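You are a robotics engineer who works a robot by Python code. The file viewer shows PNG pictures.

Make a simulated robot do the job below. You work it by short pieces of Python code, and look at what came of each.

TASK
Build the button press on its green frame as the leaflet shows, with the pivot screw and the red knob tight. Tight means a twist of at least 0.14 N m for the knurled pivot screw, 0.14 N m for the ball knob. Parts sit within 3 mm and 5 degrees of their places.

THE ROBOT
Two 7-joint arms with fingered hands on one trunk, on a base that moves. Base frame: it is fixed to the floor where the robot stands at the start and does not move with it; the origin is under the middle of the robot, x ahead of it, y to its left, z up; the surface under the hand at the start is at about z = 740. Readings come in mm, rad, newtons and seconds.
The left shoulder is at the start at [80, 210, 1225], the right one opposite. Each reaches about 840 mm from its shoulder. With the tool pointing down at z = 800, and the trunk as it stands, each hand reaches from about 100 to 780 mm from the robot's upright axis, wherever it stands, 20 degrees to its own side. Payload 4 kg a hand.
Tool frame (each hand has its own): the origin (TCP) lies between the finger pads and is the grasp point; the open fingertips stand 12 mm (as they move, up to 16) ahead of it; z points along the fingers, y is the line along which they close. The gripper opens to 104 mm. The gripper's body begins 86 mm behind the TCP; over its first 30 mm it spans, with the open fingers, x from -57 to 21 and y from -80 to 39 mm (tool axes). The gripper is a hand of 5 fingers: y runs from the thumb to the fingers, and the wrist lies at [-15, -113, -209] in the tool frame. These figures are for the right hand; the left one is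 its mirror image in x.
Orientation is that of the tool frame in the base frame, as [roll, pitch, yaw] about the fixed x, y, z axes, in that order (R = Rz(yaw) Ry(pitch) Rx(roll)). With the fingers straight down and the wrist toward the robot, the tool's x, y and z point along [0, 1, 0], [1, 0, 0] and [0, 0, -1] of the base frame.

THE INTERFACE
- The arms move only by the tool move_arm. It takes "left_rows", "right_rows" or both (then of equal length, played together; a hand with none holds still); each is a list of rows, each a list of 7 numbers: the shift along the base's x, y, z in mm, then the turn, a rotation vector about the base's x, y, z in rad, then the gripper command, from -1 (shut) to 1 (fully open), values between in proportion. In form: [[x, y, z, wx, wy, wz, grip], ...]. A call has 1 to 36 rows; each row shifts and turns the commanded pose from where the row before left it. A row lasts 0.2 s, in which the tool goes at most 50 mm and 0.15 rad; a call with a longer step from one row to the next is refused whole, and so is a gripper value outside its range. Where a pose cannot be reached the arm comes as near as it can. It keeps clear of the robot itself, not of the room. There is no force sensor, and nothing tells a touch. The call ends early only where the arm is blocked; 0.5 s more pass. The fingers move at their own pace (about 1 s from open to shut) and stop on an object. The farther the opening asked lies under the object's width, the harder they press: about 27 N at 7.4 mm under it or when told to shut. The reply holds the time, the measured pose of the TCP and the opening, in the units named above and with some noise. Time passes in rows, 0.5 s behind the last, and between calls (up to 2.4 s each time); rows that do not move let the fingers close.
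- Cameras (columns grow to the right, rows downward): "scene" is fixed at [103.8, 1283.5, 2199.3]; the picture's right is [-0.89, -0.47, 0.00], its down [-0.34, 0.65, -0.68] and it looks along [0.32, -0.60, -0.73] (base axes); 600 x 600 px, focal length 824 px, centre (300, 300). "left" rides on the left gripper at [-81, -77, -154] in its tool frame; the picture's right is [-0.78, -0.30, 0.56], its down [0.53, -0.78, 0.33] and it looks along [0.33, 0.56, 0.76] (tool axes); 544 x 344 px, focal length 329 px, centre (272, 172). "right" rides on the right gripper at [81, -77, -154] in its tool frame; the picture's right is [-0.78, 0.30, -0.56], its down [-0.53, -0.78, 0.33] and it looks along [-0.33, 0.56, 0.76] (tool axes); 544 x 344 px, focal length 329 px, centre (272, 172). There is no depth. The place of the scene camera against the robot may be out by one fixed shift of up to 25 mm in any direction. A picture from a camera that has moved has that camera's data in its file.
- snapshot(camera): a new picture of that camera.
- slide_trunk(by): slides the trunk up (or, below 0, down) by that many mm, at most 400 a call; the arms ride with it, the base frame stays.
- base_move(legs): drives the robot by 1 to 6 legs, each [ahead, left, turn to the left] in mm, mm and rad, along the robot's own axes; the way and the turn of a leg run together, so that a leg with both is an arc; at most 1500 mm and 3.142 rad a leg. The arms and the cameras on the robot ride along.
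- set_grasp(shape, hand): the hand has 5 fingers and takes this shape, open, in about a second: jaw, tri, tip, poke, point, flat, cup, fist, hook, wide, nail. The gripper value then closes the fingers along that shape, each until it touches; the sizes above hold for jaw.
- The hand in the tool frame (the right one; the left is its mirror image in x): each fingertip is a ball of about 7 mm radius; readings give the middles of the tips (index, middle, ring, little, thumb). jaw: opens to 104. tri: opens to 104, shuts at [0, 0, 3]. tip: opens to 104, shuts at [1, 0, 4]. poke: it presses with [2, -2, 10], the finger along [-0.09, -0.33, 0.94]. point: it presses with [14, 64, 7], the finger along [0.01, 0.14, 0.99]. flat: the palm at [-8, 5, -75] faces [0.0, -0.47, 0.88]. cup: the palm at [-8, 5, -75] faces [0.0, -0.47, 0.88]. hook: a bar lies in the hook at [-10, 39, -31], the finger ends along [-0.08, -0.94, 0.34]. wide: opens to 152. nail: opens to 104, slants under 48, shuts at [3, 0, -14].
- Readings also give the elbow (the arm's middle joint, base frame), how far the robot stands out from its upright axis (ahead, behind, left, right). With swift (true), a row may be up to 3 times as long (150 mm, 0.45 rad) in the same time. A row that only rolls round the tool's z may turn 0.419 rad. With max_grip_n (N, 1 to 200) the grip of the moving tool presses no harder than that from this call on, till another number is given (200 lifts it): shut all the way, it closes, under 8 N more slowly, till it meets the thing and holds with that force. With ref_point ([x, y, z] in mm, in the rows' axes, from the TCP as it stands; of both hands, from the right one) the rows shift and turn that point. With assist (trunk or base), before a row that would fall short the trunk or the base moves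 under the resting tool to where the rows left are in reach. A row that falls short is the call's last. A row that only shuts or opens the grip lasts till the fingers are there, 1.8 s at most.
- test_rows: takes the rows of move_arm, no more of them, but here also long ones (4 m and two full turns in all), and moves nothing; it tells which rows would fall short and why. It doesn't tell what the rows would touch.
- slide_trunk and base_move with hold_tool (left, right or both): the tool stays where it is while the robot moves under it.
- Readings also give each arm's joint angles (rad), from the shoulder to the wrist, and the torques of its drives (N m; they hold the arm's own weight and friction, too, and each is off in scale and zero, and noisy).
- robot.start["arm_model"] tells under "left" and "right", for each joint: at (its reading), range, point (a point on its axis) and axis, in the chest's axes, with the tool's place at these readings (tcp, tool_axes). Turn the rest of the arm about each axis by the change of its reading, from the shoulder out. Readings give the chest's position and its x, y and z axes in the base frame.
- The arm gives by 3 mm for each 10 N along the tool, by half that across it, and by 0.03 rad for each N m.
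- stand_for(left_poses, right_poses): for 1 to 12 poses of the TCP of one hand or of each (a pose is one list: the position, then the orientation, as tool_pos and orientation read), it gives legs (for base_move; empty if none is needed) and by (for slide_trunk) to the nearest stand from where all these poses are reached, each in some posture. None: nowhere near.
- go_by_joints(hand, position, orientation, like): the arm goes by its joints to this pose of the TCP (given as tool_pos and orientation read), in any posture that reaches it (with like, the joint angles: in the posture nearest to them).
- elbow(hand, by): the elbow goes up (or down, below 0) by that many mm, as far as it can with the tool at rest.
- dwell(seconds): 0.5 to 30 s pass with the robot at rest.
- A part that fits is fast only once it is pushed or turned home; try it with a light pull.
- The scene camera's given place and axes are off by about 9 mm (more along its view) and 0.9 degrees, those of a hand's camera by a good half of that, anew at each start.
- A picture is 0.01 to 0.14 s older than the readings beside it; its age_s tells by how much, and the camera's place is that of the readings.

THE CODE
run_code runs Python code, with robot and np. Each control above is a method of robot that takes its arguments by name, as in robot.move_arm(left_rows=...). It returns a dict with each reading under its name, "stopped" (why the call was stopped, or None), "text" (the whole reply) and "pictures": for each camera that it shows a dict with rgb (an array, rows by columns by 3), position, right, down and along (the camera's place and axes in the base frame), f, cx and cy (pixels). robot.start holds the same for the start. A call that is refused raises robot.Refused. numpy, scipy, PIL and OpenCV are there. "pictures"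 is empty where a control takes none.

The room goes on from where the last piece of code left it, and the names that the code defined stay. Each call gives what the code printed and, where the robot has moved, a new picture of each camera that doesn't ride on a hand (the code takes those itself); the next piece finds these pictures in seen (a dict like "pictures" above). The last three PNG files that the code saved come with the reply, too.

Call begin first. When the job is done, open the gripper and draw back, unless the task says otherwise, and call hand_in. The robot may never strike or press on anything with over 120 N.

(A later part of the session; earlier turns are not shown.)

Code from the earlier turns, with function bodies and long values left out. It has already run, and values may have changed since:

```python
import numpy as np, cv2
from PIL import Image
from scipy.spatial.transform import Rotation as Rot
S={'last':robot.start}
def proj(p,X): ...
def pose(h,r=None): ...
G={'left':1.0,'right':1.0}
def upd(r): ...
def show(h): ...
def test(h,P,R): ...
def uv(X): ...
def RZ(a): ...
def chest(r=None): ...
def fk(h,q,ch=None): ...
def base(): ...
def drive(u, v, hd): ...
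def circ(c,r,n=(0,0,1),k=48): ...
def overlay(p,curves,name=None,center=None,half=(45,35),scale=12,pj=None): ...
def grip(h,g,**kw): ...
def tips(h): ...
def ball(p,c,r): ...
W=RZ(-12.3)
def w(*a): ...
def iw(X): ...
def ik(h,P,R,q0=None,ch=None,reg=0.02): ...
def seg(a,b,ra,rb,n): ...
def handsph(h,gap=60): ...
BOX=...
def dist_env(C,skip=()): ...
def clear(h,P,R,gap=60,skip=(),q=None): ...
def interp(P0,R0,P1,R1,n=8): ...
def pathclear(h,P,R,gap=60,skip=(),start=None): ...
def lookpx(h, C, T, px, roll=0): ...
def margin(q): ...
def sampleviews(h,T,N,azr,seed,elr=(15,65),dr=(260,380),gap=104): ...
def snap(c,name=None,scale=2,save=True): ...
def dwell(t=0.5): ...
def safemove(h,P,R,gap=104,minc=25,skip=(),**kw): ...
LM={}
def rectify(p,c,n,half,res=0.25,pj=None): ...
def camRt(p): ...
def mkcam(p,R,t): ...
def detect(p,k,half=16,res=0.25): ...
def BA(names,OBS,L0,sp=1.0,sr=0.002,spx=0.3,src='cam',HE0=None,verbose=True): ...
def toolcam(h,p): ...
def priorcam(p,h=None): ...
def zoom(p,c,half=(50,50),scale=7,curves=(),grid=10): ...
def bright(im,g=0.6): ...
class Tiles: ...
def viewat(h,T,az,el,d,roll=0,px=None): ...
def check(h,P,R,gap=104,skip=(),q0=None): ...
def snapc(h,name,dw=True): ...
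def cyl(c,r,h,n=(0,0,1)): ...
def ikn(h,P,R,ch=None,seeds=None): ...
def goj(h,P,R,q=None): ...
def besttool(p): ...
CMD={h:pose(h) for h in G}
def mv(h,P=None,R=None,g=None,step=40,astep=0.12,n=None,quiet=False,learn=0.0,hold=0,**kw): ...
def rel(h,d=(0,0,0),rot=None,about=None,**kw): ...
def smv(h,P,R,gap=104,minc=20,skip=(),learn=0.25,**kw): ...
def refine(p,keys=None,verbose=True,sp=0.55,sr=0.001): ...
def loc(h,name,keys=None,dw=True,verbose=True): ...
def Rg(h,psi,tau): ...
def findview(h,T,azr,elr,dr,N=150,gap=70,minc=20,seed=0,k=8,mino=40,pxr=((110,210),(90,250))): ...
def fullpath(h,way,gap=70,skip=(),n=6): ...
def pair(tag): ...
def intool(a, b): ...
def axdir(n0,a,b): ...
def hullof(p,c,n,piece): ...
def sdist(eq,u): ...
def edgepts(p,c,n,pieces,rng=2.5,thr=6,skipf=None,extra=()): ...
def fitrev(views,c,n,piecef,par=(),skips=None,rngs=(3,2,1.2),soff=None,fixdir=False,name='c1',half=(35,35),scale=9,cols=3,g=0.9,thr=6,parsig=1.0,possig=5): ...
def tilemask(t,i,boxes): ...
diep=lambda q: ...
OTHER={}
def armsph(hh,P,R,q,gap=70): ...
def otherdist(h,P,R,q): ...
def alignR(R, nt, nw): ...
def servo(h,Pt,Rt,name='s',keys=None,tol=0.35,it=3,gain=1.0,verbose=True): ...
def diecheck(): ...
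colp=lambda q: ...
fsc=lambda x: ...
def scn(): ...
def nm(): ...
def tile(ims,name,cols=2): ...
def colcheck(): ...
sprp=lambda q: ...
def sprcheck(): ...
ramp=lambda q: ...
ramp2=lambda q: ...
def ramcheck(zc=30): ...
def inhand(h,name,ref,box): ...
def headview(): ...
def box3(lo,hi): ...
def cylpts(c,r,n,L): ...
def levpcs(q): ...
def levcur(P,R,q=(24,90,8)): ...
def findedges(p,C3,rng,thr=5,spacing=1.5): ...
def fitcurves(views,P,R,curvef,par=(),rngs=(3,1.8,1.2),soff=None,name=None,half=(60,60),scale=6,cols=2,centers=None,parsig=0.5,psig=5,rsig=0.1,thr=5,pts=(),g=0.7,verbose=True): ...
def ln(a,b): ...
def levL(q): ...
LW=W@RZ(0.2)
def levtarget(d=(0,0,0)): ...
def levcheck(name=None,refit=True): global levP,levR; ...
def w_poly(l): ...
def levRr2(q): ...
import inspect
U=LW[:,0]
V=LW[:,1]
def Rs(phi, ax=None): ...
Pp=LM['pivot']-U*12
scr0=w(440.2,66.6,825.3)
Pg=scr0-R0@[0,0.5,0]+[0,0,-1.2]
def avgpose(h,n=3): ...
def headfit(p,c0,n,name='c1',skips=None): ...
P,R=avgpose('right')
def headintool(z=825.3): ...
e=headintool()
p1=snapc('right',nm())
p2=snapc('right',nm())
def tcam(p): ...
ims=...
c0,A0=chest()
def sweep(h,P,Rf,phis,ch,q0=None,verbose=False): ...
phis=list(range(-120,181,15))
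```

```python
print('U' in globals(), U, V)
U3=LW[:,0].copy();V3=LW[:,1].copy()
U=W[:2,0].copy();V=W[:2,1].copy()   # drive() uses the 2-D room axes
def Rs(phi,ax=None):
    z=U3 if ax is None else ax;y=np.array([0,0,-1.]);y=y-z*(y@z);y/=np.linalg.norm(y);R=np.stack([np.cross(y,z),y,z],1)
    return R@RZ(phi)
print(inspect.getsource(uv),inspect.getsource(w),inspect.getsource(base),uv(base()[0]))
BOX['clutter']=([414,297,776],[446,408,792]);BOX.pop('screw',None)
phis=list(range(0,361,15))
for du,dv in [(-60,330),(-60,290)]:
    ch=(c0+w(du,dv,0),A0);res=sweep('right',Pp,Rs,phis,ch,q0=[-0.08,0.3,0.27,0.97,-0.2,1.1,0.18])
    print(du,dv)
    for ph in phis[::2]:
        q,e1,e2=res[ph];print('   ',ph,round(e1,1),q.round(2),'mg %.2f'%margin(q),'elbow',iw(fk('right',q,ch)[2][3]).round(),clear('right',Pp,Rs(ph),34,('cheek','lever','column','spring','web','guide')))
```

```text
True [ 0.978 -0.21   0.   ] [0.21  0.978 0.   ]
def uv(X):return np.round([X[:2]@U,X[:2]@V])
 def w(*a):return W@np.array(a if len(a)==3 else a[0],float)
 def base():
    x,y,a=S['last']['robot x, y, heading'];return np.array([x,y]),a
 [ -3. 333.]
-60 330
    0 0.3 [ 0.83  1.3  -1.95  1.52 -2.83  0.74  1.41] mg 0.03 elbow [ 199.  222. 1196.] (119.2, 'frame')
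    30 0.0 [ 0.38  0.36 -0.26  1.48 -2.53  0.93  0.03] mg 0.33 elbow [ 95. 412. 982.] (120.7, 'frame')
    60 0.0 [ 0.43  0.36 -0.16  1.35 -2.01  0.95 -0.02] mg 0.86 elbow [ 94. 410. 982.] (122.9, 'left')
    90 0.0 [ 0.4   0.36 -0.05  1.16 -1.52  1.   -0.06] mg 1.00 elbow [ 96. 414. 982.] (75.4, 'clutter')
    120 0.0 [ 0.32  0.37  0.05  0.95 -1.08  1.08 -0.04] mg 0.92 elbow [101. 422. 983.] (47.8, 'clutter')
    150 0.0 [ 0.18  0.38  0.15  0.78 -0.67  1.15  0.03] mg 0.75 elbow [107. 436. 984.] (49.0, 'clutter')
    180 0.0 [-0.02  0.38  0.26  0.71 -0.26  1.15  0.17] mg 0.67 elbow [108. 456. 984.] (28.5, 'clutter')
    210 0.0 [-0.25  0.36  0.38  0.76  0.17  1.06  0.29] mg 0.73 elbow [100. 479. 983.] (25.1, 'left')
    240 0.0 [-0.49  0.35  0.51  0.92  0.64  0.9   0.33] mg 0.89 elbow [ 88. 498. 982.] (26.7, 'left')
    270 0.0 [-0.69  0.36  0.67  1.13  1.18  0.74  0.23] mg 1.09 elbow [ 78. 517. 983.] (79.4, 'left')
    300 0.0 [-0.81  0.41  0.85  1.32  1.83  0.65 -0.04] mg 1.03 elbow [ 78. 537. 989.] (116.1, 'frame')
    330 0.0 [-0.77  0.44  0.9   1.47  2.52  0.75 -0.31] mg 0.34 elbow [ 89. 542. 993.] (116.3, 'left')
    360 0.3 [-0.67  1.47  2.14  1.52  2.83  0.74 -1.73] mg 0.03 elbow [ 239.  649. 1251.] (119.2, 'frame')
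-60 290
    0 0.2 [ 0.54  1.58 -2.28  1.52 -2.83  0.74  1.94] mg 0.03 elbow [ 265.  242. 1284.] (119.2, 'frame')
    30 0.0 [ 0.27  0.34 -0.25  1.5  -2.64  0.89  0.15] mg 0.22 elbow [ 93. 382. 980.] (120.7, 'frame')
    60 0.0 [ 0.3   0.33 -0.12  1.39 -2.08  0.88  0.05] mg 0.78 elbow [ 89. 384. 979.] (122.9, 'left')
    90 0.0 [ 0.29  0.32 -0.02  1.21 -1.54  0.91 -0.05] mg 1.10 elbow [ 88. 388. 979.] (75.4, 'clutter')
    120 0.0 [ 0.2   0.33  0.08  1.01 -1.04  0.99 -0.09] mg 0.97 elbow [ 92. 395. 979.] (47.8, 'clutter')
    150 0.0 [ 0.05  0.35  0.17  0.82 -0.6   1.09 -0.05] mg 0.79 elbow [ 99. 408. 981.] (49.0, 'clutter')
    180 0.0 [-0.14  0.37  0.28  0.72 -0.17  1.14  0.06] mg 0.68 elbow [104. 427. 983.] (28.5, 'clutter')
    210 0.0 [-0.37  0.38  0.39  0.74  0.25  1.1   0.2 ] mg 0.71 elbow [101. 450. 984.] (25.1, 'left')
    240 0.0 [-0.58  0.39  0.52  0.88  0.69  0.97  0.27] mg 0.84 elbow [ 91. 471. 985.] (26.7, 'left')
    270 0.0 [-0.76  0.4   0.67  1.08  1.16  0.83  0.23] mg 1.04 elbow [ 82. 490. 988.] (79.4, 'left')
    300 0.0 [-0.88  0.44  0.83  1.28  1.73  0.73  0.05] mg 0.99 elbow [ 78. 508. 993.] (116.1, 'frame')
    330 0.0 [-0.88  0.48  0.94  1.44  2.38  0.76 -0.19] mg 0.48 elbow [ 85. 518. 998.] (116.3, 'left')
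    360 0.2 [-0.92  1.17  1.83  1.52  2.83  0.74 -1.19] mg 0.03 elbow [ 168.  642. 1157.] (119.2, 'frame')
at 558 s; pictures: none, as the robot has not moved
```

```python
rel('right',(20,0,90),step=30)
drive(-53,643,0)
CMD['right']=pose('right');CMD['left']=pose('left');show('right');show('left');print(iw(pose('right')[0]),iw(pose('left')[0]))
def jpath(h,q1,gap=40,skip=(),n=14):
    q0=np.array(S['last'][h+'_joint angles']);worst=(999,'');od=999
    for t in np.linspace(0,1,n):
        q=q0+t*(np.array(q1)-q0);P,R,_=fk(h,q);worst=min(worst,clear(h,P,R,gap,skip,q));od=min(od,otherdist(h,P,R,q))
        if t in(0,1) or int(t*(n-1)+.5)%3==0:print('  ',iw(P).round(),iw(R[:,2]).round(2))
    print('jpath',worst,'other %.0f'%od);return worst[0],od
Pst=LM['pivot']-U3*130
q1,e1,e2=ik('right',Pst,Rs(60),[0.43,0.3,-0.16,1.5,-2.0,0.95,0]);print(q1.round(2),e1)
jpath('right',q1)
```

```text
right [460.9  66.5 983.8] err [ 2.3 -1.6  0. ] [-1.  1. -1.] gap 16.7 q [-0.32  0.35  0.66  2.01  0.01 -1.69 -0.37]
base uv [-59. 649.] hd -0.36236727239119204 t 561.8
right pos [482.5, 287.6, 984.5] ori [-3.14, 0.001, 1.355] gap 16.7 q [-0.316, 0.353, 0.656, 2.014, 0.01, -1.686, -0.37] t 561.8
left pos [619.2, 762.9, 1040.0] ori [2.188, -0.657, 0.7] gap 68.2 q [-0.033, 0.047, 0.677, 1.812, 1.496, -1.328, -1.95] t 561.8
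[410.157 383.785 984.5  ] [ 442.466  877.296 1040.   ]
[ 0.5  -0.06 -0.08  1.79 -2.02  1.1  -0.07] 9.637187908949712e-05
   [408. 383. 985.] [ 0.  0. -1.]
   [ 444.  214. 1042.] [ 0.2  -0.61 -0.77]
   [ 456.  170. 1153.] [ 0.32 -0.94 -0.15]
   [ 495.  264. 1173.] [ 0.63 -0.7   0.34]
   [ 495.  392. 1038.] [ 0.97 -0.16  0.19]
   [469. 424. 972.] [1. 0. 0.]
jpath (89.4, 'cheek') other 262
at 562 s; pictures: scene
```

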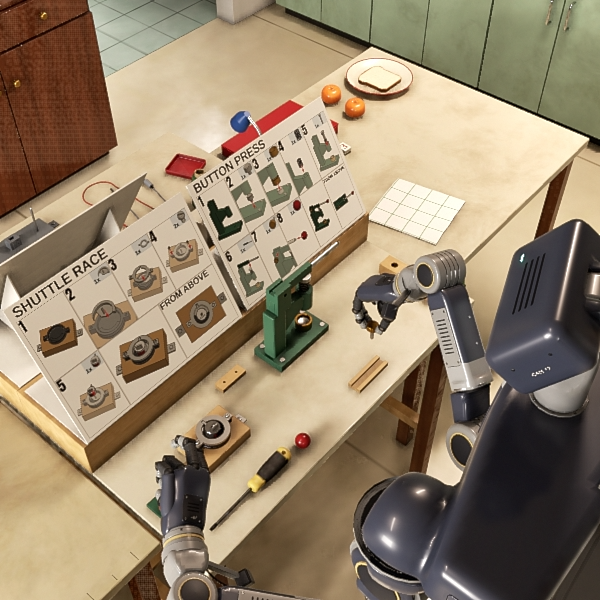

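```python
Pst=w(460,424,1010)
way=[(Pst,Rs(180))]
c,od=fullpath('right',way,gap=20,n=12)
P0,R0=pose('right');q=np.array(S['last']['right_joint angles'])
for p,r in interp(P0,R0,Pst,Rs(180),10):
    q,e1,e2=ik('right',p,r,q);print(q.round(2),round(e1,1))
print(test('right',Pst,Rs(180)))
```

```text
fullpath (105.5, 'left') other 264 margin 0.43 [-0.61 -0.18  0.58  1.38  0.11  0.99 -0.  ]
[-0.36  0.21  0.67  2.08  0.12 -1.48 -0.32] 0.0
[-0.38  0.04  0.66  2.12  0.22 -1.23 -0.26] 0.0
[-0.39 -0.12  0.61  2.13  0.28 -0.93 -0.21] 0.0
[-0.39 -0.25  0.55  2.11  0.31 -0.62 -0.17] 0.0
[-0.39 -0.34  0.49  2.05  0.33 -0.32 -0.17] 0.0
[-0.44 -0.39  0.48  1.96  0.34 -0.02 -0.17] 0.0
[-0.5  -0.39  0.48  1.84  0.31  0.26 -0.14] 0.0
[-0.55 -0.36  0.49  1.7   0.26  0.52 -0.1 ] 0.0
[-0.59 -0.29  0.52  1.55  0.2   0.76 -0.06] 0.0
[-0.61 -0.18  0.57  1.38  0.11  0.99 -0.  ] 0.0
every row is in reach
right fingertips at the last pose, as now bent (base frame): [[545.0, 323.0, 1023.0], [541.0, 307.0, 1025.0], [470.0, 305.0, 1005.0], [463.0, 294.0, 1003.0], [542.0, 315.0, 993.0]]
at 562 s; pictures: scene
```

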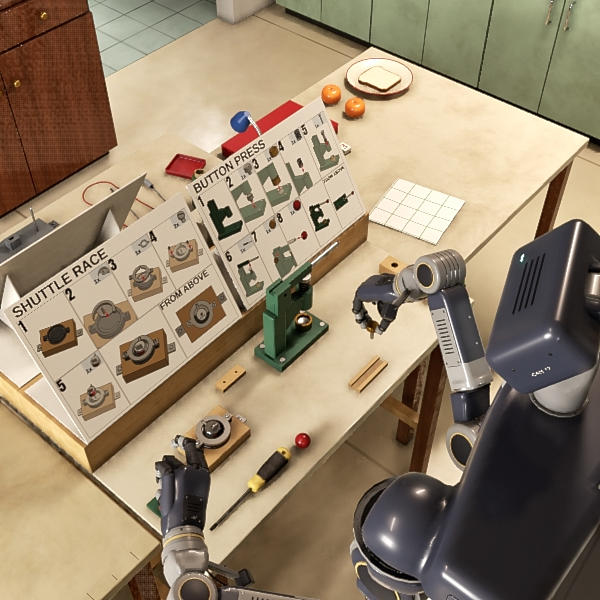

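```python
smv('right',Pst,Rs(180),gap=20,astep=0.1)
Pst2=LM['pivot']-U3*70
smv('right',w(500,424,985),Rs(120),gap=20,astep=0.12)
smv('right',Pst2,Rs(60),gap=20,astep=0.12)
p=snapc('right',nm());Image.fromarray(bright(p['rgb'],0.8)).resize((1088,688)).save('c2.png')
OTHER.pop('right',None);print(OTHER.keys())
T=LM['pivot']-U3*25
o1=findview('left',T,(50,100),(-5,20),(170,230),N=150,gap=70,minc=25)
print()
o2=findview('left',T,(20,100),(45,80),(170,240),N=150,gap=70,minc=25)
```

```text
right [ 459.9  424.5 1008.2] err [-0.1  0.5 -1.8] [-0.  4.  2.] gap 16.8 q [-0.61 -0.19  0.57  1.39  0.12  0.99 -0.01]
right [500.2 421.7 985.6] err [ 0.2 -2.3  0.6] [-4.  4.  1.] gap 16.4 q [-0.53  0.06  1.02  1.38 -1.21  1.15  0.1 ]
right [528.7 422.1 972.1] err [-0.1 -1.9 -0.3] [-1.  5. -1.] gap 16.6 q [-0.45  0.18  0.91  1.62 -2.14  1.15 -0.09]
dict_keys([])
0 [ 56.8   2.8 213.    1. ] [ 627.  507. 1002.] [-0.25  0.77 -0.14  0.68  1.92 -0.69 -2.3 ] (38.0, 'cheek') 99 [400. 128.]
1 [ 53.7  -3.2 222.1   0.3] [611. 511. 925.] [-0.2   0.82 -0.57  0.31 -0.33  0.77  0.93] (34.9, 'cheek') 84 [384. 116.]
2 [ 59.9  10.9 217.3   0.3] [623. 523. 934.] [-0.27  0.8   0.    0.53  1.65 -0.65 -1.49] (42.1, 'cheek') 101 [415. 109.]
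3 [ 57.2  13.7 210.1  -0.2] [612. 501. 940.] [-0.16  0.78 -0.63  0.5  -0.34  0.49  1.46] (34.3, 'cheek') 60 [420. 196.]
4 [ 61.6  13.7 208.6   0.6] [641. 505. 982.] [-0.29  0.92  0.04  0.44  1.7  -0.75 -1.85] (29.9, 'cheek') 102 [426. 146.]
5 [ 53.4  14.3 219.3  -0.3] [577. 509. 910.] [-0.31  0.59 -0.1   0.77  1.63 -0.42 -0.84] (28.7, 'column') 58 [405. 134.]
6 [ 64.   13.3 204.1   1. ] [ 634.  475. 1009.] [-0.31  1.06  0.05  0.33  1.54 -0.91 -2.17] (33.5, 'cheek') 98 [389. 155.]
7 [ 62.4  14.3 215.4   0.9] [ 621.  477. 1031.] [-0.3   1.    0.05  0.38  1.71 -0.98 -2.16] (44.2, 'cheek') 93 [420. 210.]

0 [ 27.6  45.2 192.6   1.3] [ 624.  437. 1029.] [-0.5   1.12 -0.17  0.6   0.45 -0.74 -0.86] (27.8, 'cheek') 76 [408. 223.]
1 [ 46.9  50.3 201.5   0.8] [632. 518. 998.] [-0.42  1.16 -0.14  0.56  0.29 -0.96 -0.51] (29.4, 'cheek') 105 [411.  98.]
2 [ 25.9  47.5 230.8   0.3] [543. 530. 986.] [-0.4   0.78 -0.29  1.19  0.   -1.19  0.5 ] (55.8, 'cheek') 54 [384. 116.]
3 [ 61.9  48.1 238.7   0.2] [ 630.  506. 1019.] [-0.3   1.04 -0.1   0.66  0.81 -0.85 -0.56] (47.3, 'cheek') 90 [433. 214.]
4 [ 34.2  58.6 174.4   0.6] [628. 503. 978.] [-0.47  1.15 -0.15  0.51  0.12 -0.9  -0.05] (27.6, 'cheek') 74 [425. 153.]
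5 [ 30.9  55.9 220.1   1. ] [ 616.  504. 1029.] [-0.49  1.22 -0.17  0.58  0.15 -1.08 -0.42] (30.4, 'cheek') 102 [400. 128.]
6 [ 95.5  49.4 230.5  -1.1] [568. 523. 960.] [-0.29  1.2   0.    0.25  0.69 -1.18  0.22] (38.6, 'column') 52 [396. 159.]
7 [ 58.4  64.2 190.5  -0.1] [628. 492. 975.] [-0.42  1.17 -0.09  0.43  0.36 -0.85  0.04] (28.3, 'cheek') 60 [429. 220.]
at 571 s; pictures: scene, c2.png
```

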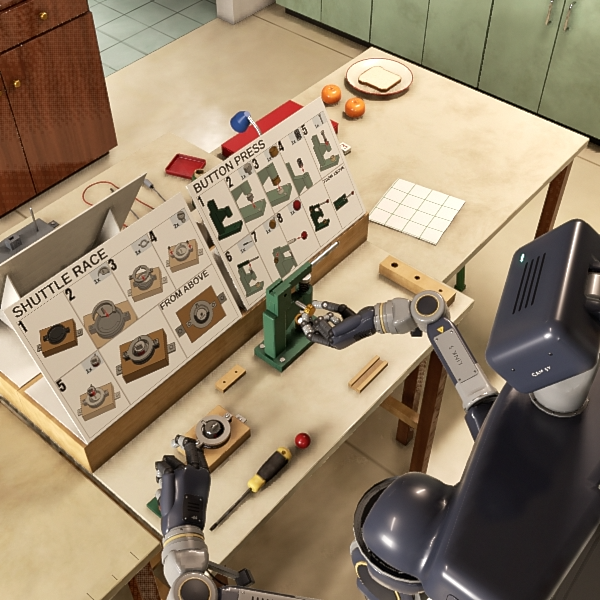

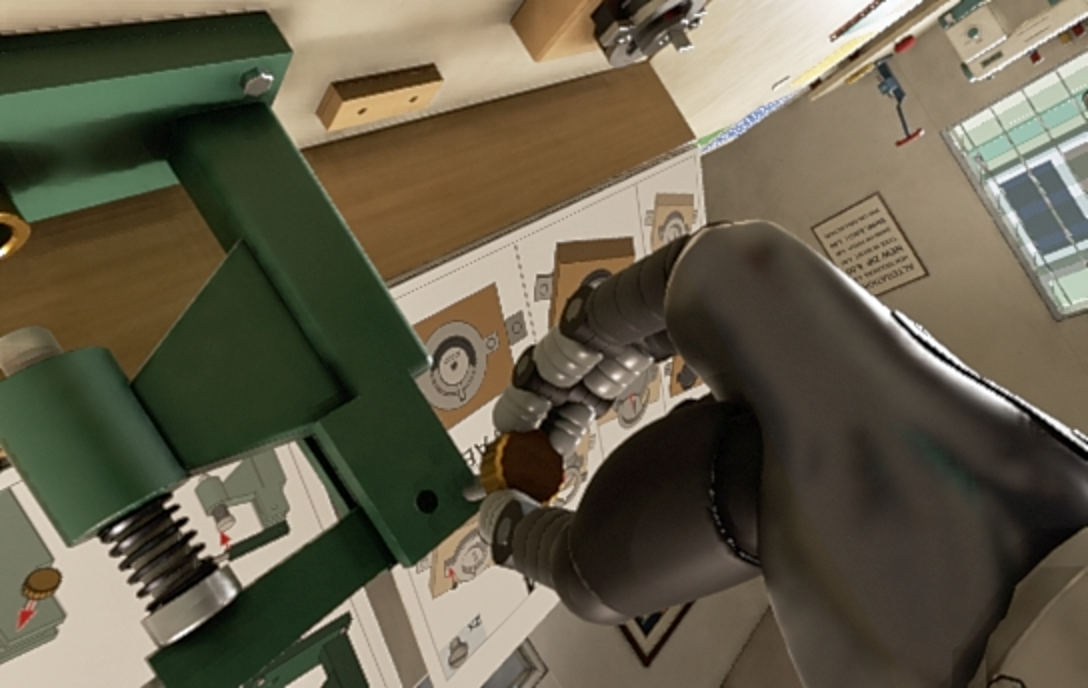

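```python
phis=list(range(45,316,15))
res=sweep('right',Pp,Rs,phis,None,q0=[-0.5,0.3,0.6,0.9,-0.1,1.1,0.1])
def odsweep(P,R,q):
    m=999
    for ph in phis:
        OTHER['right']=(Pp,Rs(ph),res[ph][0]);m=min(m,otherdist('left',P,R,q))
    OTHER.pop('right');return m
o1=findview('left',T,(55,85),(0,30),(200,260),N=250,gap=20,minc=45,k=0,seed=3)
o1=[(v,odsweep(*v[:3])) for v in o1]
o1=[v for v in o1 if v[1]>40]
for i,(v,m) in enumerate(o1[:14]):print(i,np.round(v[3],1),iw(v[0]).round(),v[2].round(2),v[4],round(m),np.round(v[6]))
```

```text
0 [ 62.6   7.9 220.7   0.3] [630. 528. 930.] [-0.27  0.84  0.06  0.4   1.79 -0.72 -1.66] (47.9, 'column') 50 [432. 106.]
1 [ 68.    7.5 240.6   1. ] [ 645.  534. 1005.] [-0.22  0.9   0.02  0.53  1.63 -0.89 -2.15] (63.9, 'cheek') 57 [419.  96.]
2 [ 55.9   6.  253.6   0.3] [598. 535. 969.] [-0.25  0.66  0.01  0.65  2.05 -0.79 -1.83] (65.9, 'cheek') 43 [409. 182.]
3 [ 57.6   7.1 248.1   0.2] [606. 540. 953.] [-0.25  0.67  0.01  0.64  1.98 -0.71 -1.7 ] (71.0, 'cheek') 47 [425. 159.]
4 [ 70.3  10.1 226.1   1.1] [ 647.  507. 1017.] [-0.25  1.04  0.06  0.34  1.59 -0.96 -2.28] (45.3, 'cheek') 47 [415. 114.]
5 [ 63.9  10.3 248.2   1.2] [ 629.  538. 1032.] [-0.21  0.78 -0.06  0.84  1.51 -0.8  -2.07] (76.7, 'cheek') 60 [426. 101.]
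6 [ 60.1  15.4 224.3   0.4] [622. 523. 956.] [-0.26  0.82 -0.03  0.62  1.47 -0.7  -1.42] (49.4, 'cheek') 40 [401. 122.]
7 [ 66.9  10.2 258.5   1. ] [ 631.  542. 1015.] [-0.2   0.86 -0.01  0.67  1.54 -0.93 -2.02] (73.7, 'cheek') 57 [412. 115.]
8 [ 57.6  14.5 241.1   0.8] [ 615.  522. 1011.] [-0.24  0.76 -0.07  0.82  1.53 -0.75 -1.74] (55.7, 'cheek') 42 [414. 158.]
9 [ 70.7  13.3 253.5   1.1] [ 641.  531. 1022.] [-0.21  0.98  0.01  0.53  1.47 -0.98 -2.06] (67.1, 'cheek') 56 [413. 110.]
10 [ 66.7  11.4 254.6  -0.3] [584. 530. 918.] [-0.23  0.78  0.04  0.43  1.72 -0.85 -1.12] (51.0, 'column') 42 [399. 146.]
11 [ 66.5  15.3 249.8   0.6] [636. 542. 991.] [-0.21  0.89  0.    0.58  1.5  -0.86 -1.68] (68.4, 'cheek') 60 [428. 124.]
12 [ 71.3  17.1 240.6   1.3] [ 644.  511. 1050.] [-0.25  1.01 -0.01  0.56  1.42 -0.96 -2.16] (68.3, 'cheek') 59 [434. 109.]
13 [ 70.1  10.5 246.9   0.9] [ 626.  512. 1026.] [-0.22  1.08  0.09  0.24  1.66 -1.13 -2.26] (57.4, 'cheek') 47 [419. 173.]
at 571 s; pictures: none, as the robot has not moved
```

```python
PLv,RLv,qLv=o1[1][0][:3]
grip('left',-0.6)
way=[(w(560,700,1040),RLv),(PLv,RLv)]
c,od=fullpath('left',way,gap=20)
if c>40 and od>40:
    smv('left',*way[0],gap=20);smv('left',*way[1],gap=20)
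    a,b=pair(nm())
    Pt,Rt=besttool(b)
    hc=Pt+Rt@[-1,0.6,-0.9]
    cur=cyl(hc,12,12,-Rt[:,2])+cyl(hc+Rt[:,2]*12,4,27,-Rt[:,2])+[circ(LM['pivot'],4.2,U3)]
    ims=[overlay(dict(p,rgb=bright(p['rgb'],0.7)),cur,center=proj(p,hc+Rt[:,2]*35),half=(80,60),scale=6) for p in (a,b)]
    tile(ims,'c1');Image.fromarray(bright(a['rgb'],0.8)).resize((1088,688)).save('c2.png')
```

```text
fullpath (63.9, 'cheek') other 120 margin 0.50 [-0.34  0.92  0.43  0.53  1.3  -0.98 -2.16]
left [ 558.8  701.  1039.4] err [-1.2  1.  -0.6] [ 1. -2. -4.] gap 18.9 q [-0.15  0.56  0.44  1.25  1.27 -1.39 -1.8 ]
left [ 643.1  533.  1003.2] err [-1.8 -1.3 -2.2] [ 1. -2. -4.] gap 18.9 q [-0.34  0.91  0.41  0.56  1.31 -0.98 -2.15]
at 576 s; pictures: scene, c1.png, c2.png
```

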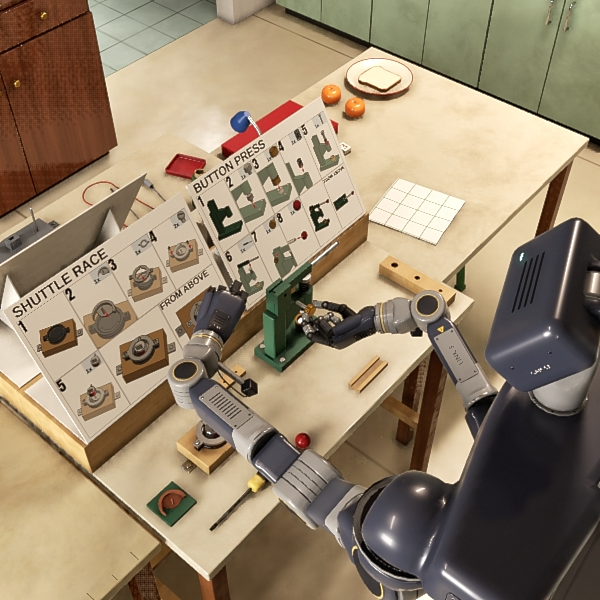

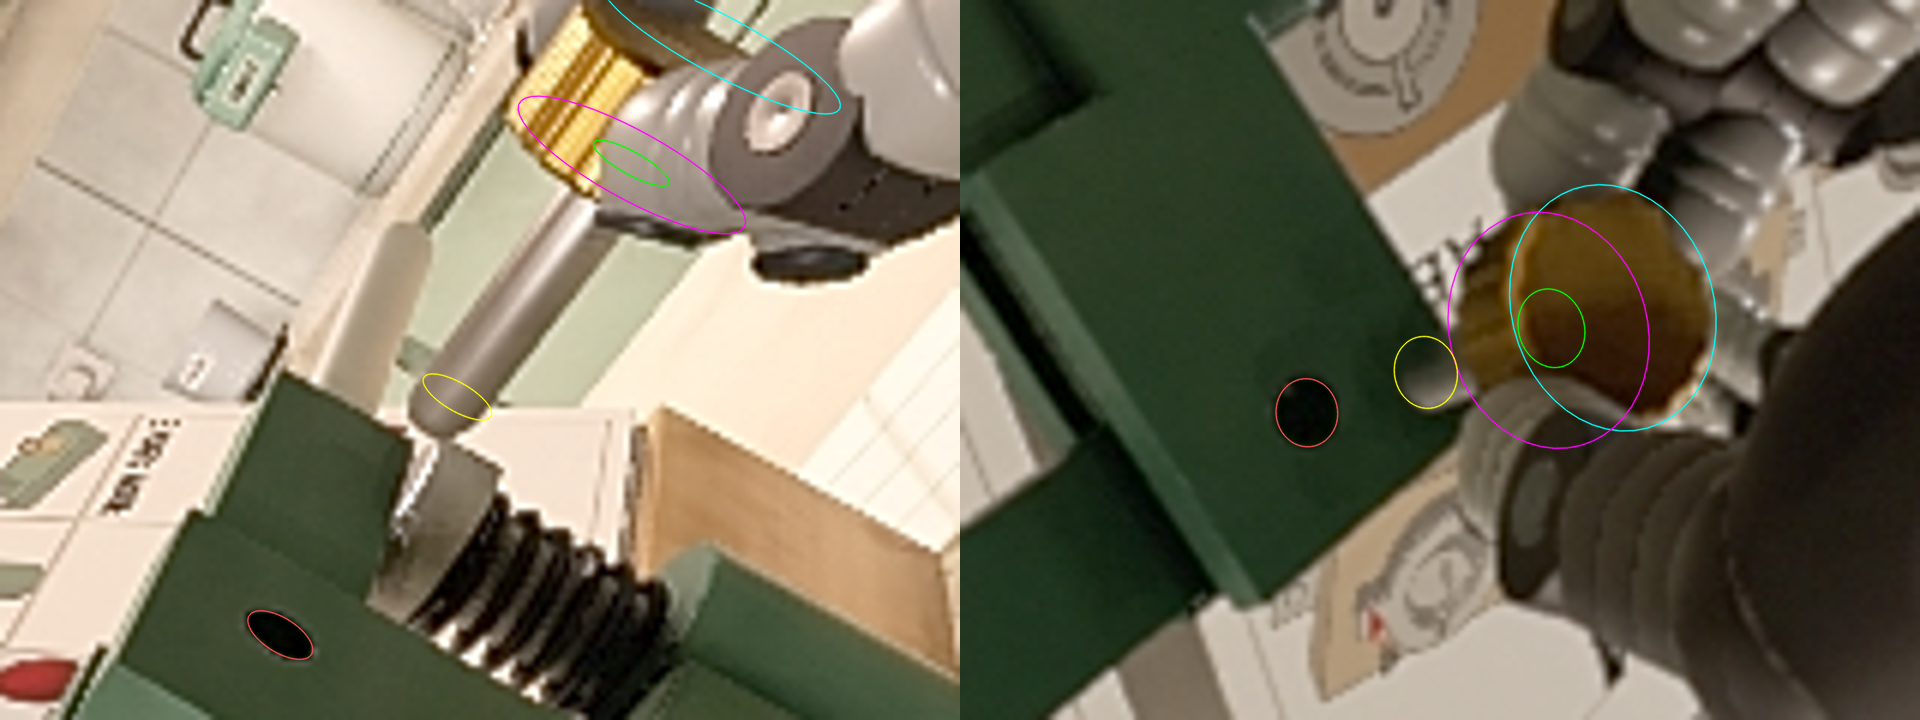

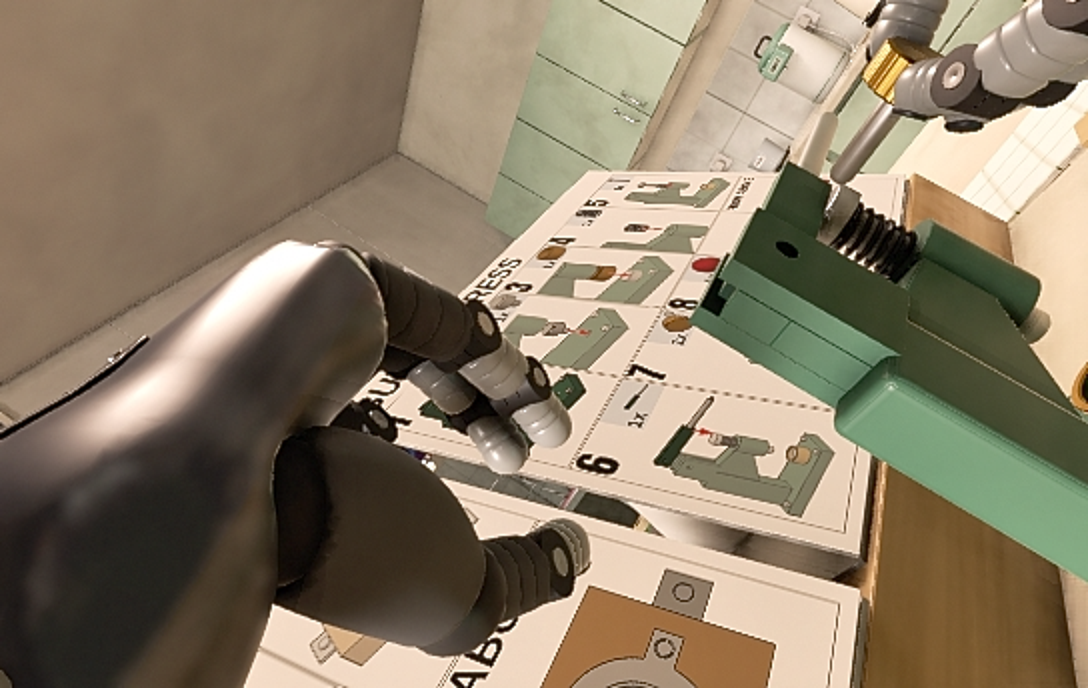

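```python
Pst2=LM['pivot']-U3*58
mv('right',Pst2,Rs(60),learn=0)
PR=[]
def rollto(h,P,Rf,ph0,ph1,stepdeg=15,g=None,P0=None,hold=0,**kw):
    # roll about the tool's z from ph0 to ph1 while the TCP goes to P
    Pa,Ra=CMD[h];n=max(1,int(np.ceil(abs(ph1-ph0)/stepdeg)));rows=[]
    if g is not None:G[h]=g
    Pp_,Rp=Pa,Ra
    for i in range(1,n+1):
        t=i/n;Pi=Pa+(P-Pa)*t;Ri=Rf(ph0+(ph1-ph0)*t)
        rows.append(list(map(float,np.r_[Pi-Pp_,Rot.from_matrix(Ri@Rp.T).as_rotvec(),G[h]])));Pp_,Rp=Pi,Ri
    rows+=[[0,0,0,0,0,0,G[h]]]*hold
    r=upd(robot.move_arm(**{h+'_rows':rows},**kw));CMD[h]=(Pp_,Rp)
    P1,R1=pose(h)
    if r.get('stopped'):print('STOPPED',r['stopped']);CMD[h]=(P1,R1)
    print(h,'phi',ph1,iw(P1).round(1),'err',iw(P1-Pp_).round(1),(iw(Rot.from_matrix(R1@Rp.T).as_rotvec())*1000).round(0),'gap',r[h+'_finger_gap'],'q',np.round(r[h+'_joint angles'],2))
    return not r.get('stopped')
ph=60
for ph1 in (60,120,180,240,300):
    if ph1!=ph:rollto('right',Pst2,Rs,ph,ph1)
    ph=ph1;a,b=pair(nm());PR.append((a,b));Pt,Rt=besttool(b);print('   best',iw(Pt).round(1))
ims=[overlay(dict(a,rgb=bright(a['rgb'],0.7)),[],center=proj(a,LM['pivot']-U3*30),half=(55,55),scale=6) for a,b in PR]
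tile(ims,'c1',3)
```

```text
right [540.9 423.8 972.3] err [ 0.1 -0.3 -0.1] [-1.  7. -3.] gap 16.4 q [-0.43  0.23  0.9   1.59 -2.17  1.16 -0.1 ]
   best [540.  423.5 972.9]
right phi 120 [539.9 424.9 973. ] err [-0.9  0.8  0.6] [6. 0. 5.] gap 15.4 q [-0.47  0.28  1.14  1.21 -1.42  1.28  0.08]
   best [539.9 424.8 972.9]
right phi 180 [540.5 425.1 970.4] err [-0.3  1.  -2. ] [ 6. -2.  5.] gap 15.9 q [-0.81  0.36  1.43  0.97 -0.75  1.22  0.38]
   best [540.  425.4 971.3]
right phi 240 [540.  423.5 972. ] err [-0.8 -0.6 -0.4] [ 2. -3. -1.] gap 16.5 q [-1.22  0.59  1.79  1.14 -0.28  0.83  0.79]
   best [540.  425.  971.9]
right phi 300 [539.9 423.4 972.4] err [-0.9 -0.7  0. ] [3. 5. 2.] gap 16.8 q [-1.26  0.98  1.97  1.54  0.02  0.07  1.06]
   best [539.7 424.8 972.7]
at 586 s; pictures: scene, c1.png
```

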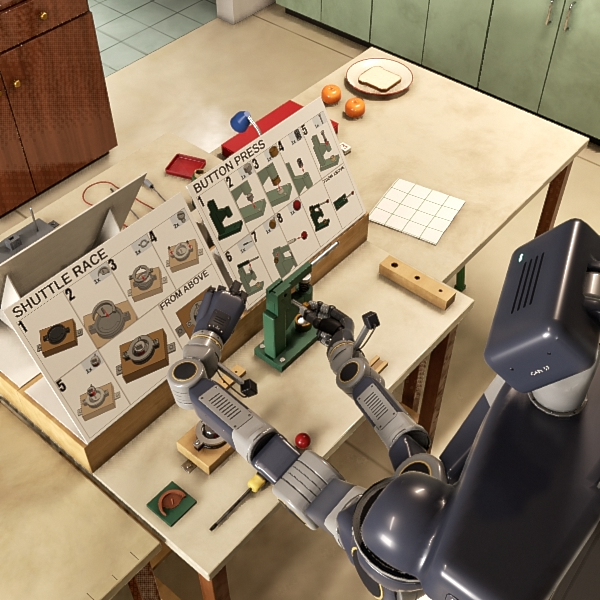

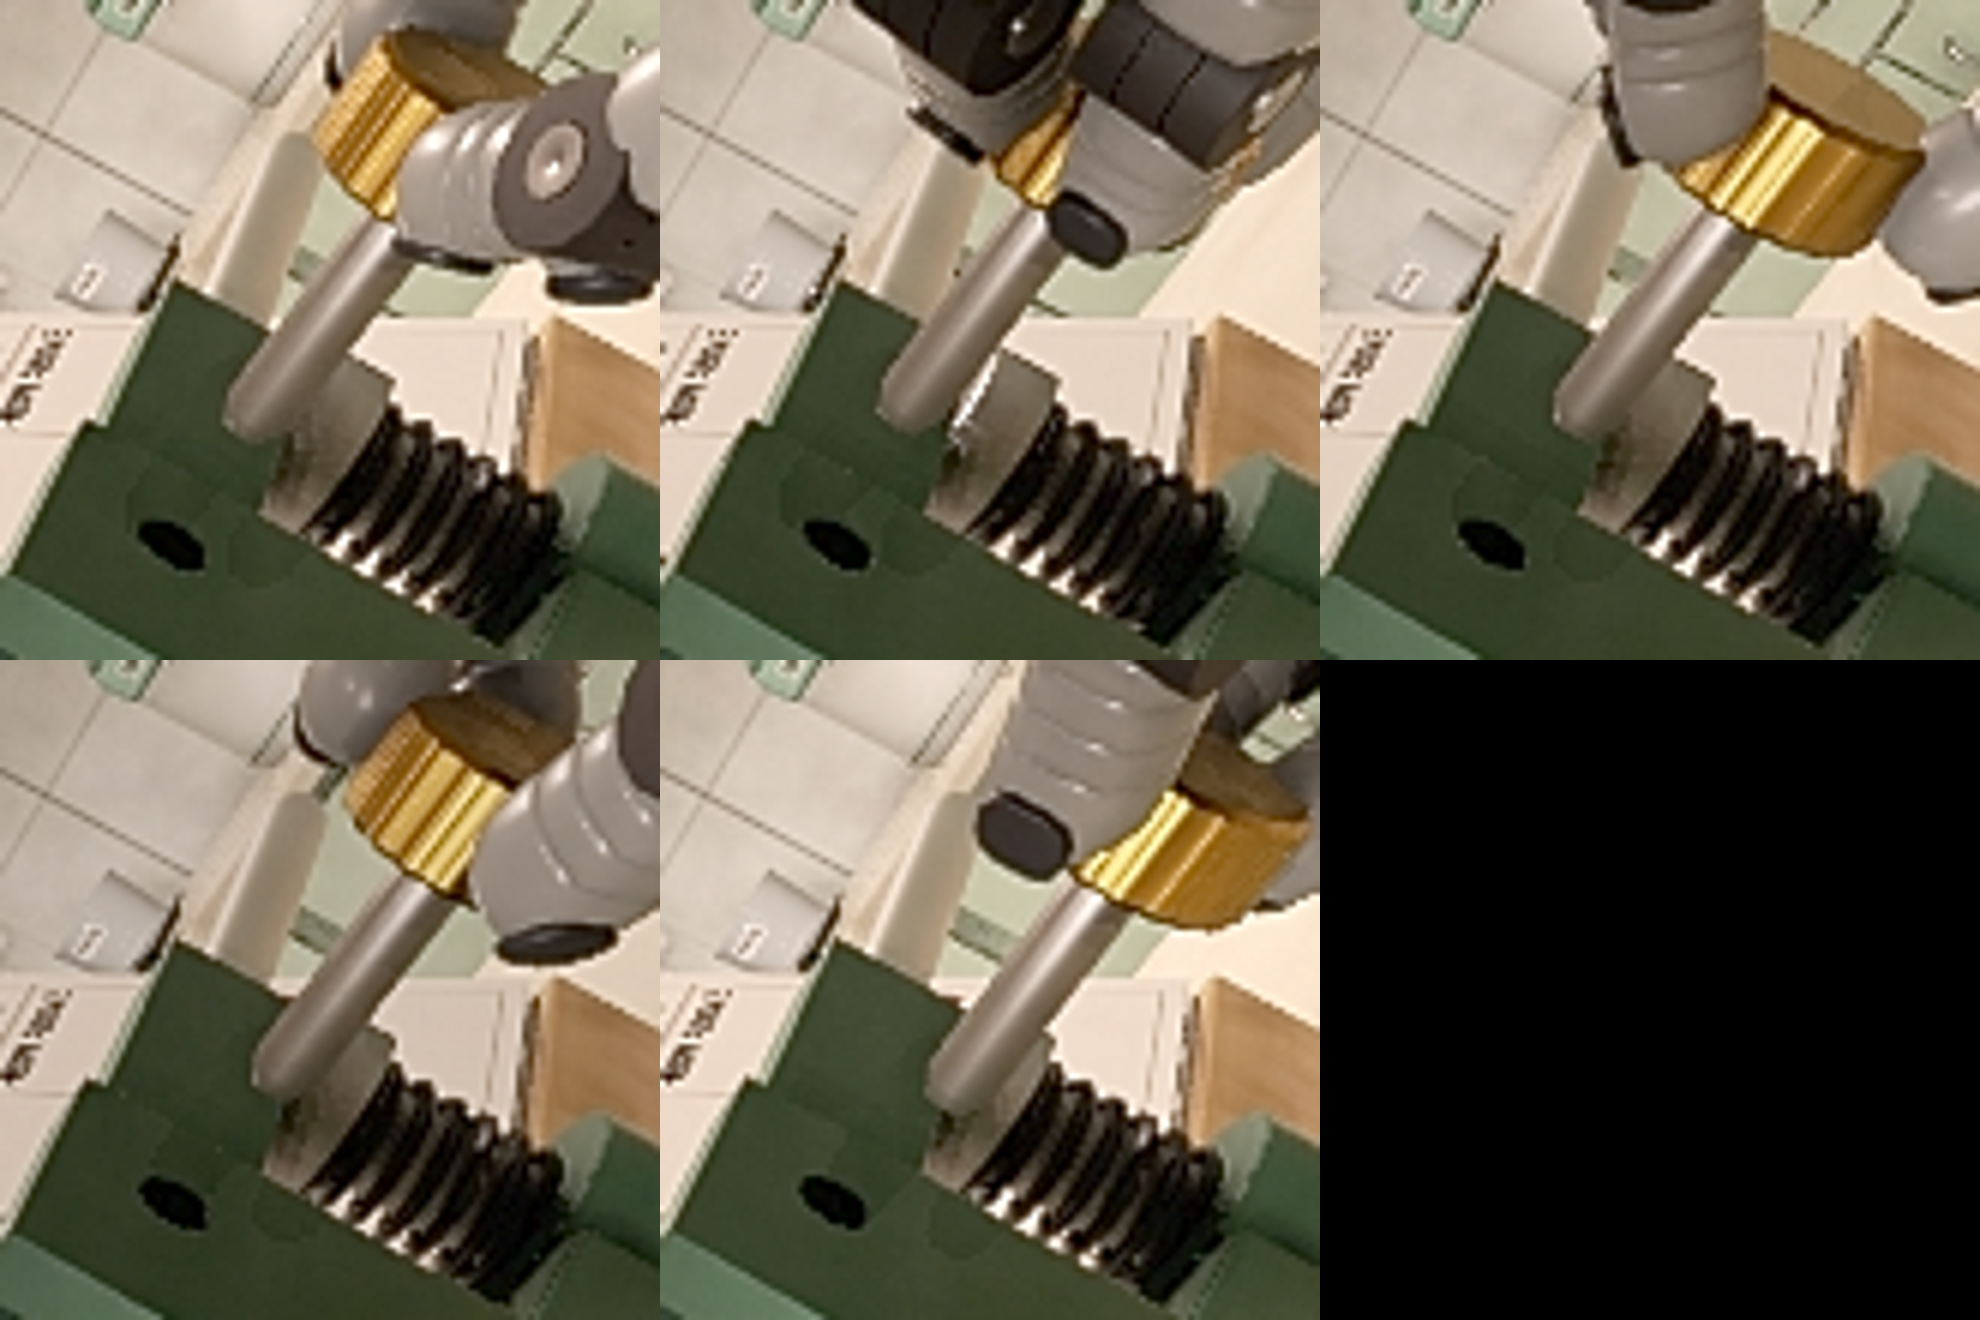

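```python
print('elbow',iw(np.array(S['last']['right_elbow'])) if 'right_elbow' in S['last'] else [k for k in S['last'].keys()])
rollto('right',Pst2,Rs,300,180);rollto('right',Pst2,Rs,180,60)
views=[intool(a,b) for a,b in PR]
def scrp(p):return [[(0,11.3),(0.7,12),(11.3,12),(12,11.3)],[(12,p[0]),(p[1]-p[2],p[0]),(p[1],p[0]-p[2])]]
cs,ns,ps=fitrev(views,[-0.5,1.5,-0.5],[0,0,-1],scrp,par=(3.9,41.5,1.2),name='c1',half=(45,45),scale=7,cols=3,g=0.7,parsig=2)
print('tip',cs-ns*ps[1])
```

```text
elbow [  85.59   681.476 1109.6  ]
right phi 180 [539.6 423.  971.5] err [-1.2 -1.1 -0.9] [ 1.  2. -1.] gap 16.3 q [-0.81  0.35  1.43  0.98 -0.75  1.22  0.38]
right phi 60 [539.6 422.9 972.8] err [-1.2 -1.2  0.4] [-0.  0.  1.] gap 15.2 q [-0.42  0.23  0.89  1.59 -2.16  1.16 -0.11]
c [-2.145  1.751  0.164] n [-0.001  0.004 -1.   ] par [ 3.765 41.541  1.574] off [ 0.   0.   0.6  0.1  0.   0.2 -0.2 -0.1  0.7  0.4]
tip [-2.097  1.6   41.705]
at 590 s; pictures: scene, c1.png
```

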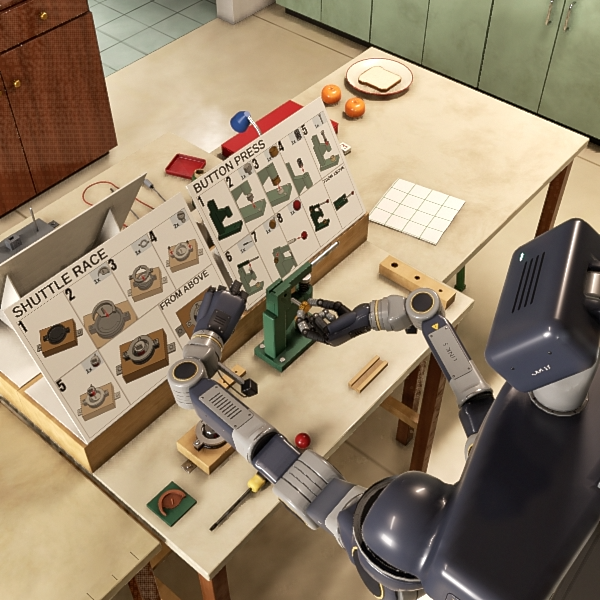

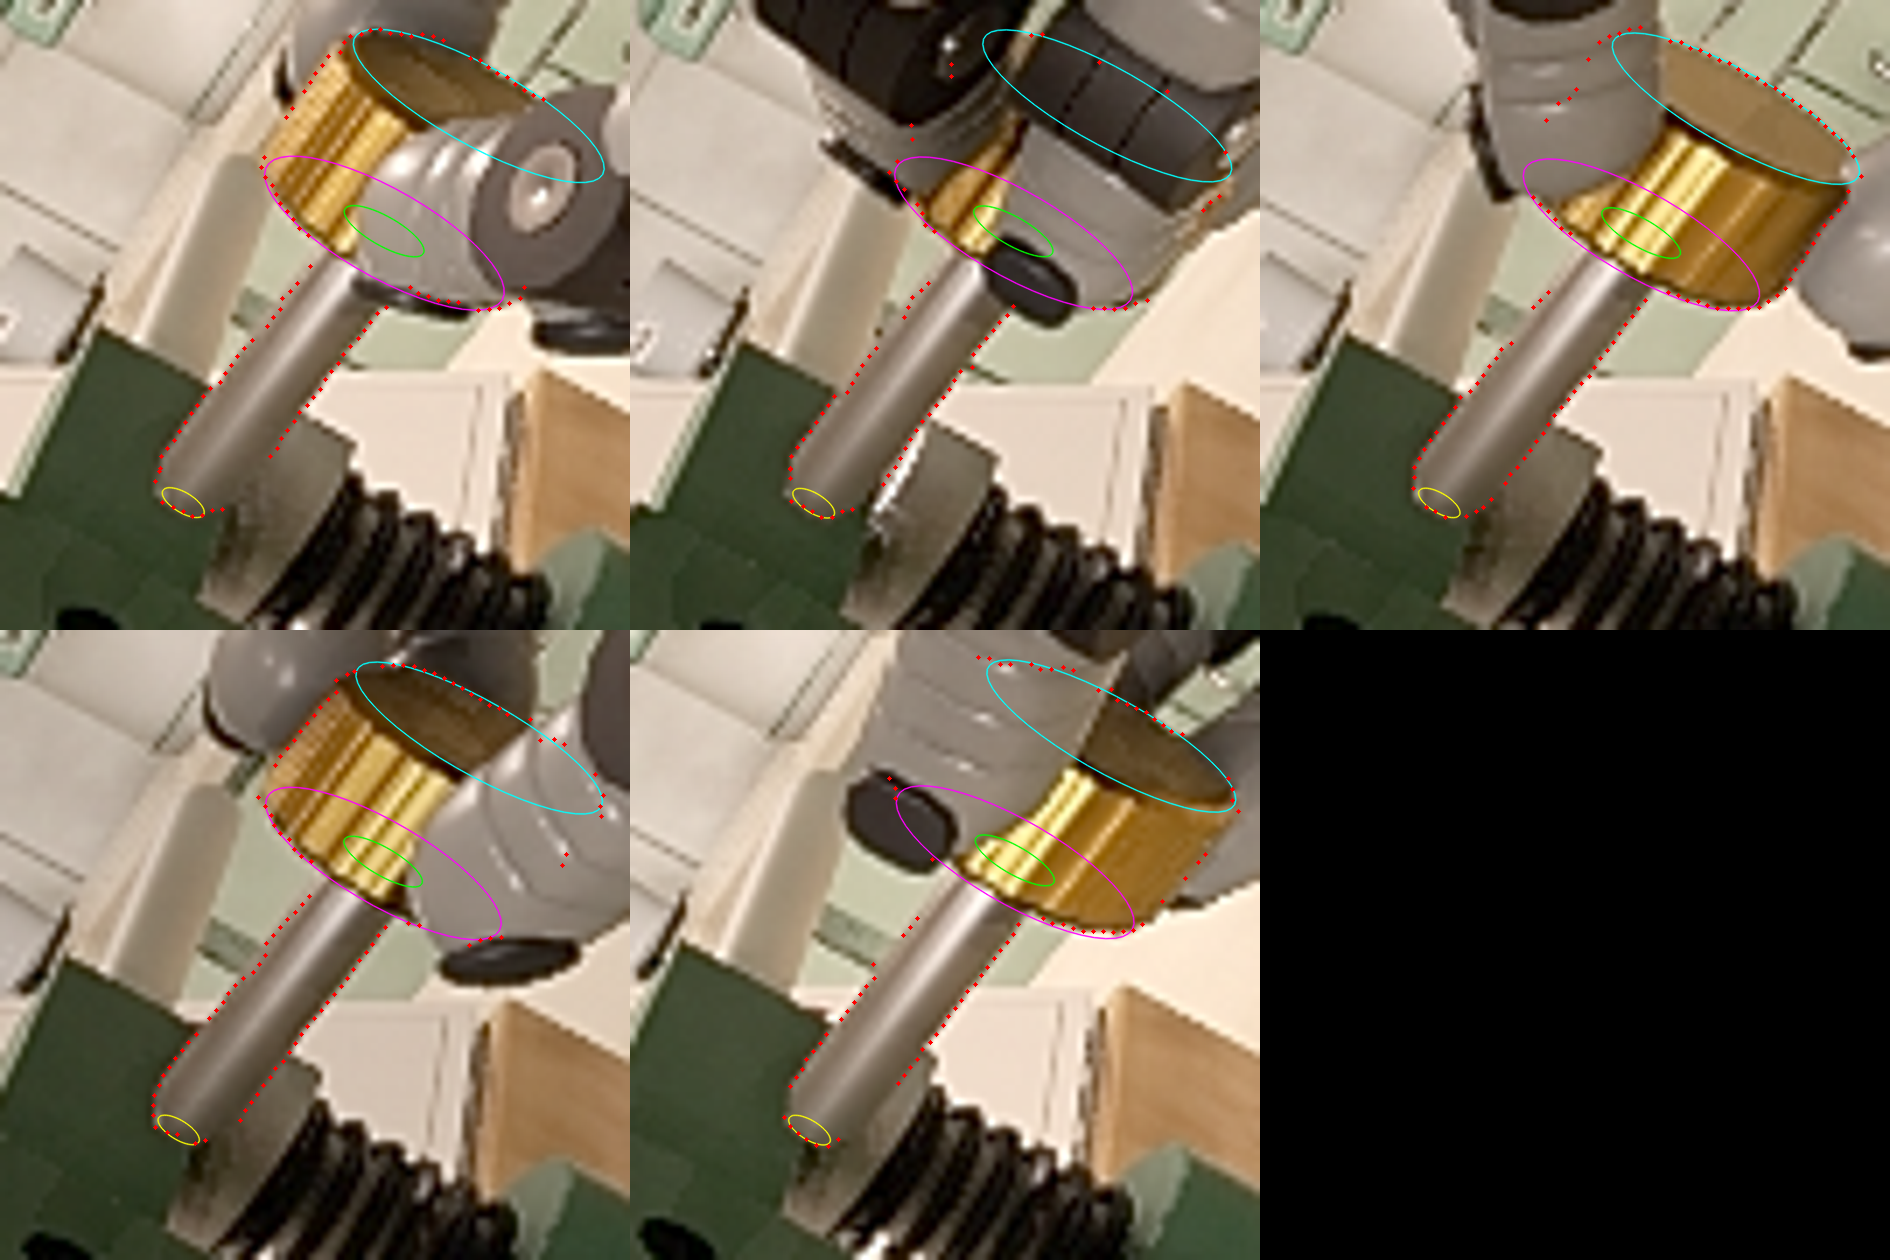

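```python
cS=np.array([-2.1,1.7,0.16]);LS=41.5
PV=LM['pivot'].copy()
def Pof(s,phi,c=None):return PV-U3*(12+s)-Rs(phi)@(cS if c is None else c)
def scrcur(hc,n):return cyl(hc,12,12,-n)+[circ(hc+n*(LS-1.6),3.9,n),circ(hc+n*LS,2.3,n),circ(PV,4.2,U3)]
def scrlook(name='c1',half=(60,45),scale=8,c=None):
    a,b=pair(nm());Pt,Rt=besttool(b);hc=Pt+Rt@(cS if c is None else c);tip=hc+Rt[:,2]*LS
    print('model: head top rel',(LW.T@(hc-PV)).round(1),'tip rel',(LW.T@(tip-PV)).round(1))
    ims=[overlay(dict(p,rgb=bright(p['rgb'],0.65)),scrcur(hc,Rt[:,2]),center=proj(p,PV-U3*14),half=half,scale=scale) for p in (a,b)]
    tile(ims,name);return a,b
mv('right',Pof(32.5,60),Rs(60),step=8,hold=1)
p=servo('right',Pof(32.5,60),Rs(60),name=nm(),it=4,tol=0.4)
a,b=scrlook()
```

```text
right [553.9 421.3 969.9] err [-0.3 -0.4 -1.5] [ 1.  2. -2.] gap 17.7 q [-0.39  0.28  0.88  1.54 -2.19  1.16 -0.13]
loc {'w2': 0.11} [-0.5  2.1  1.3  1.  -0.5  1.3]
 servo err [ 1.36 -0.91  0.44] [-2.  0. -1.]
loc {'w1': 0.1, 'w2': 0.1} [-0.1  0.5  0.3  0.3 -0.2  0.2]
 servo err [ 0.18  0.22 -0.24] [-1.  1. -1.]
model: head top rel [-44.7  -0.2   0.2] tip rel [-3.2 -0.1  0.2]
at 594 s; pictures: scene, c1.png
```

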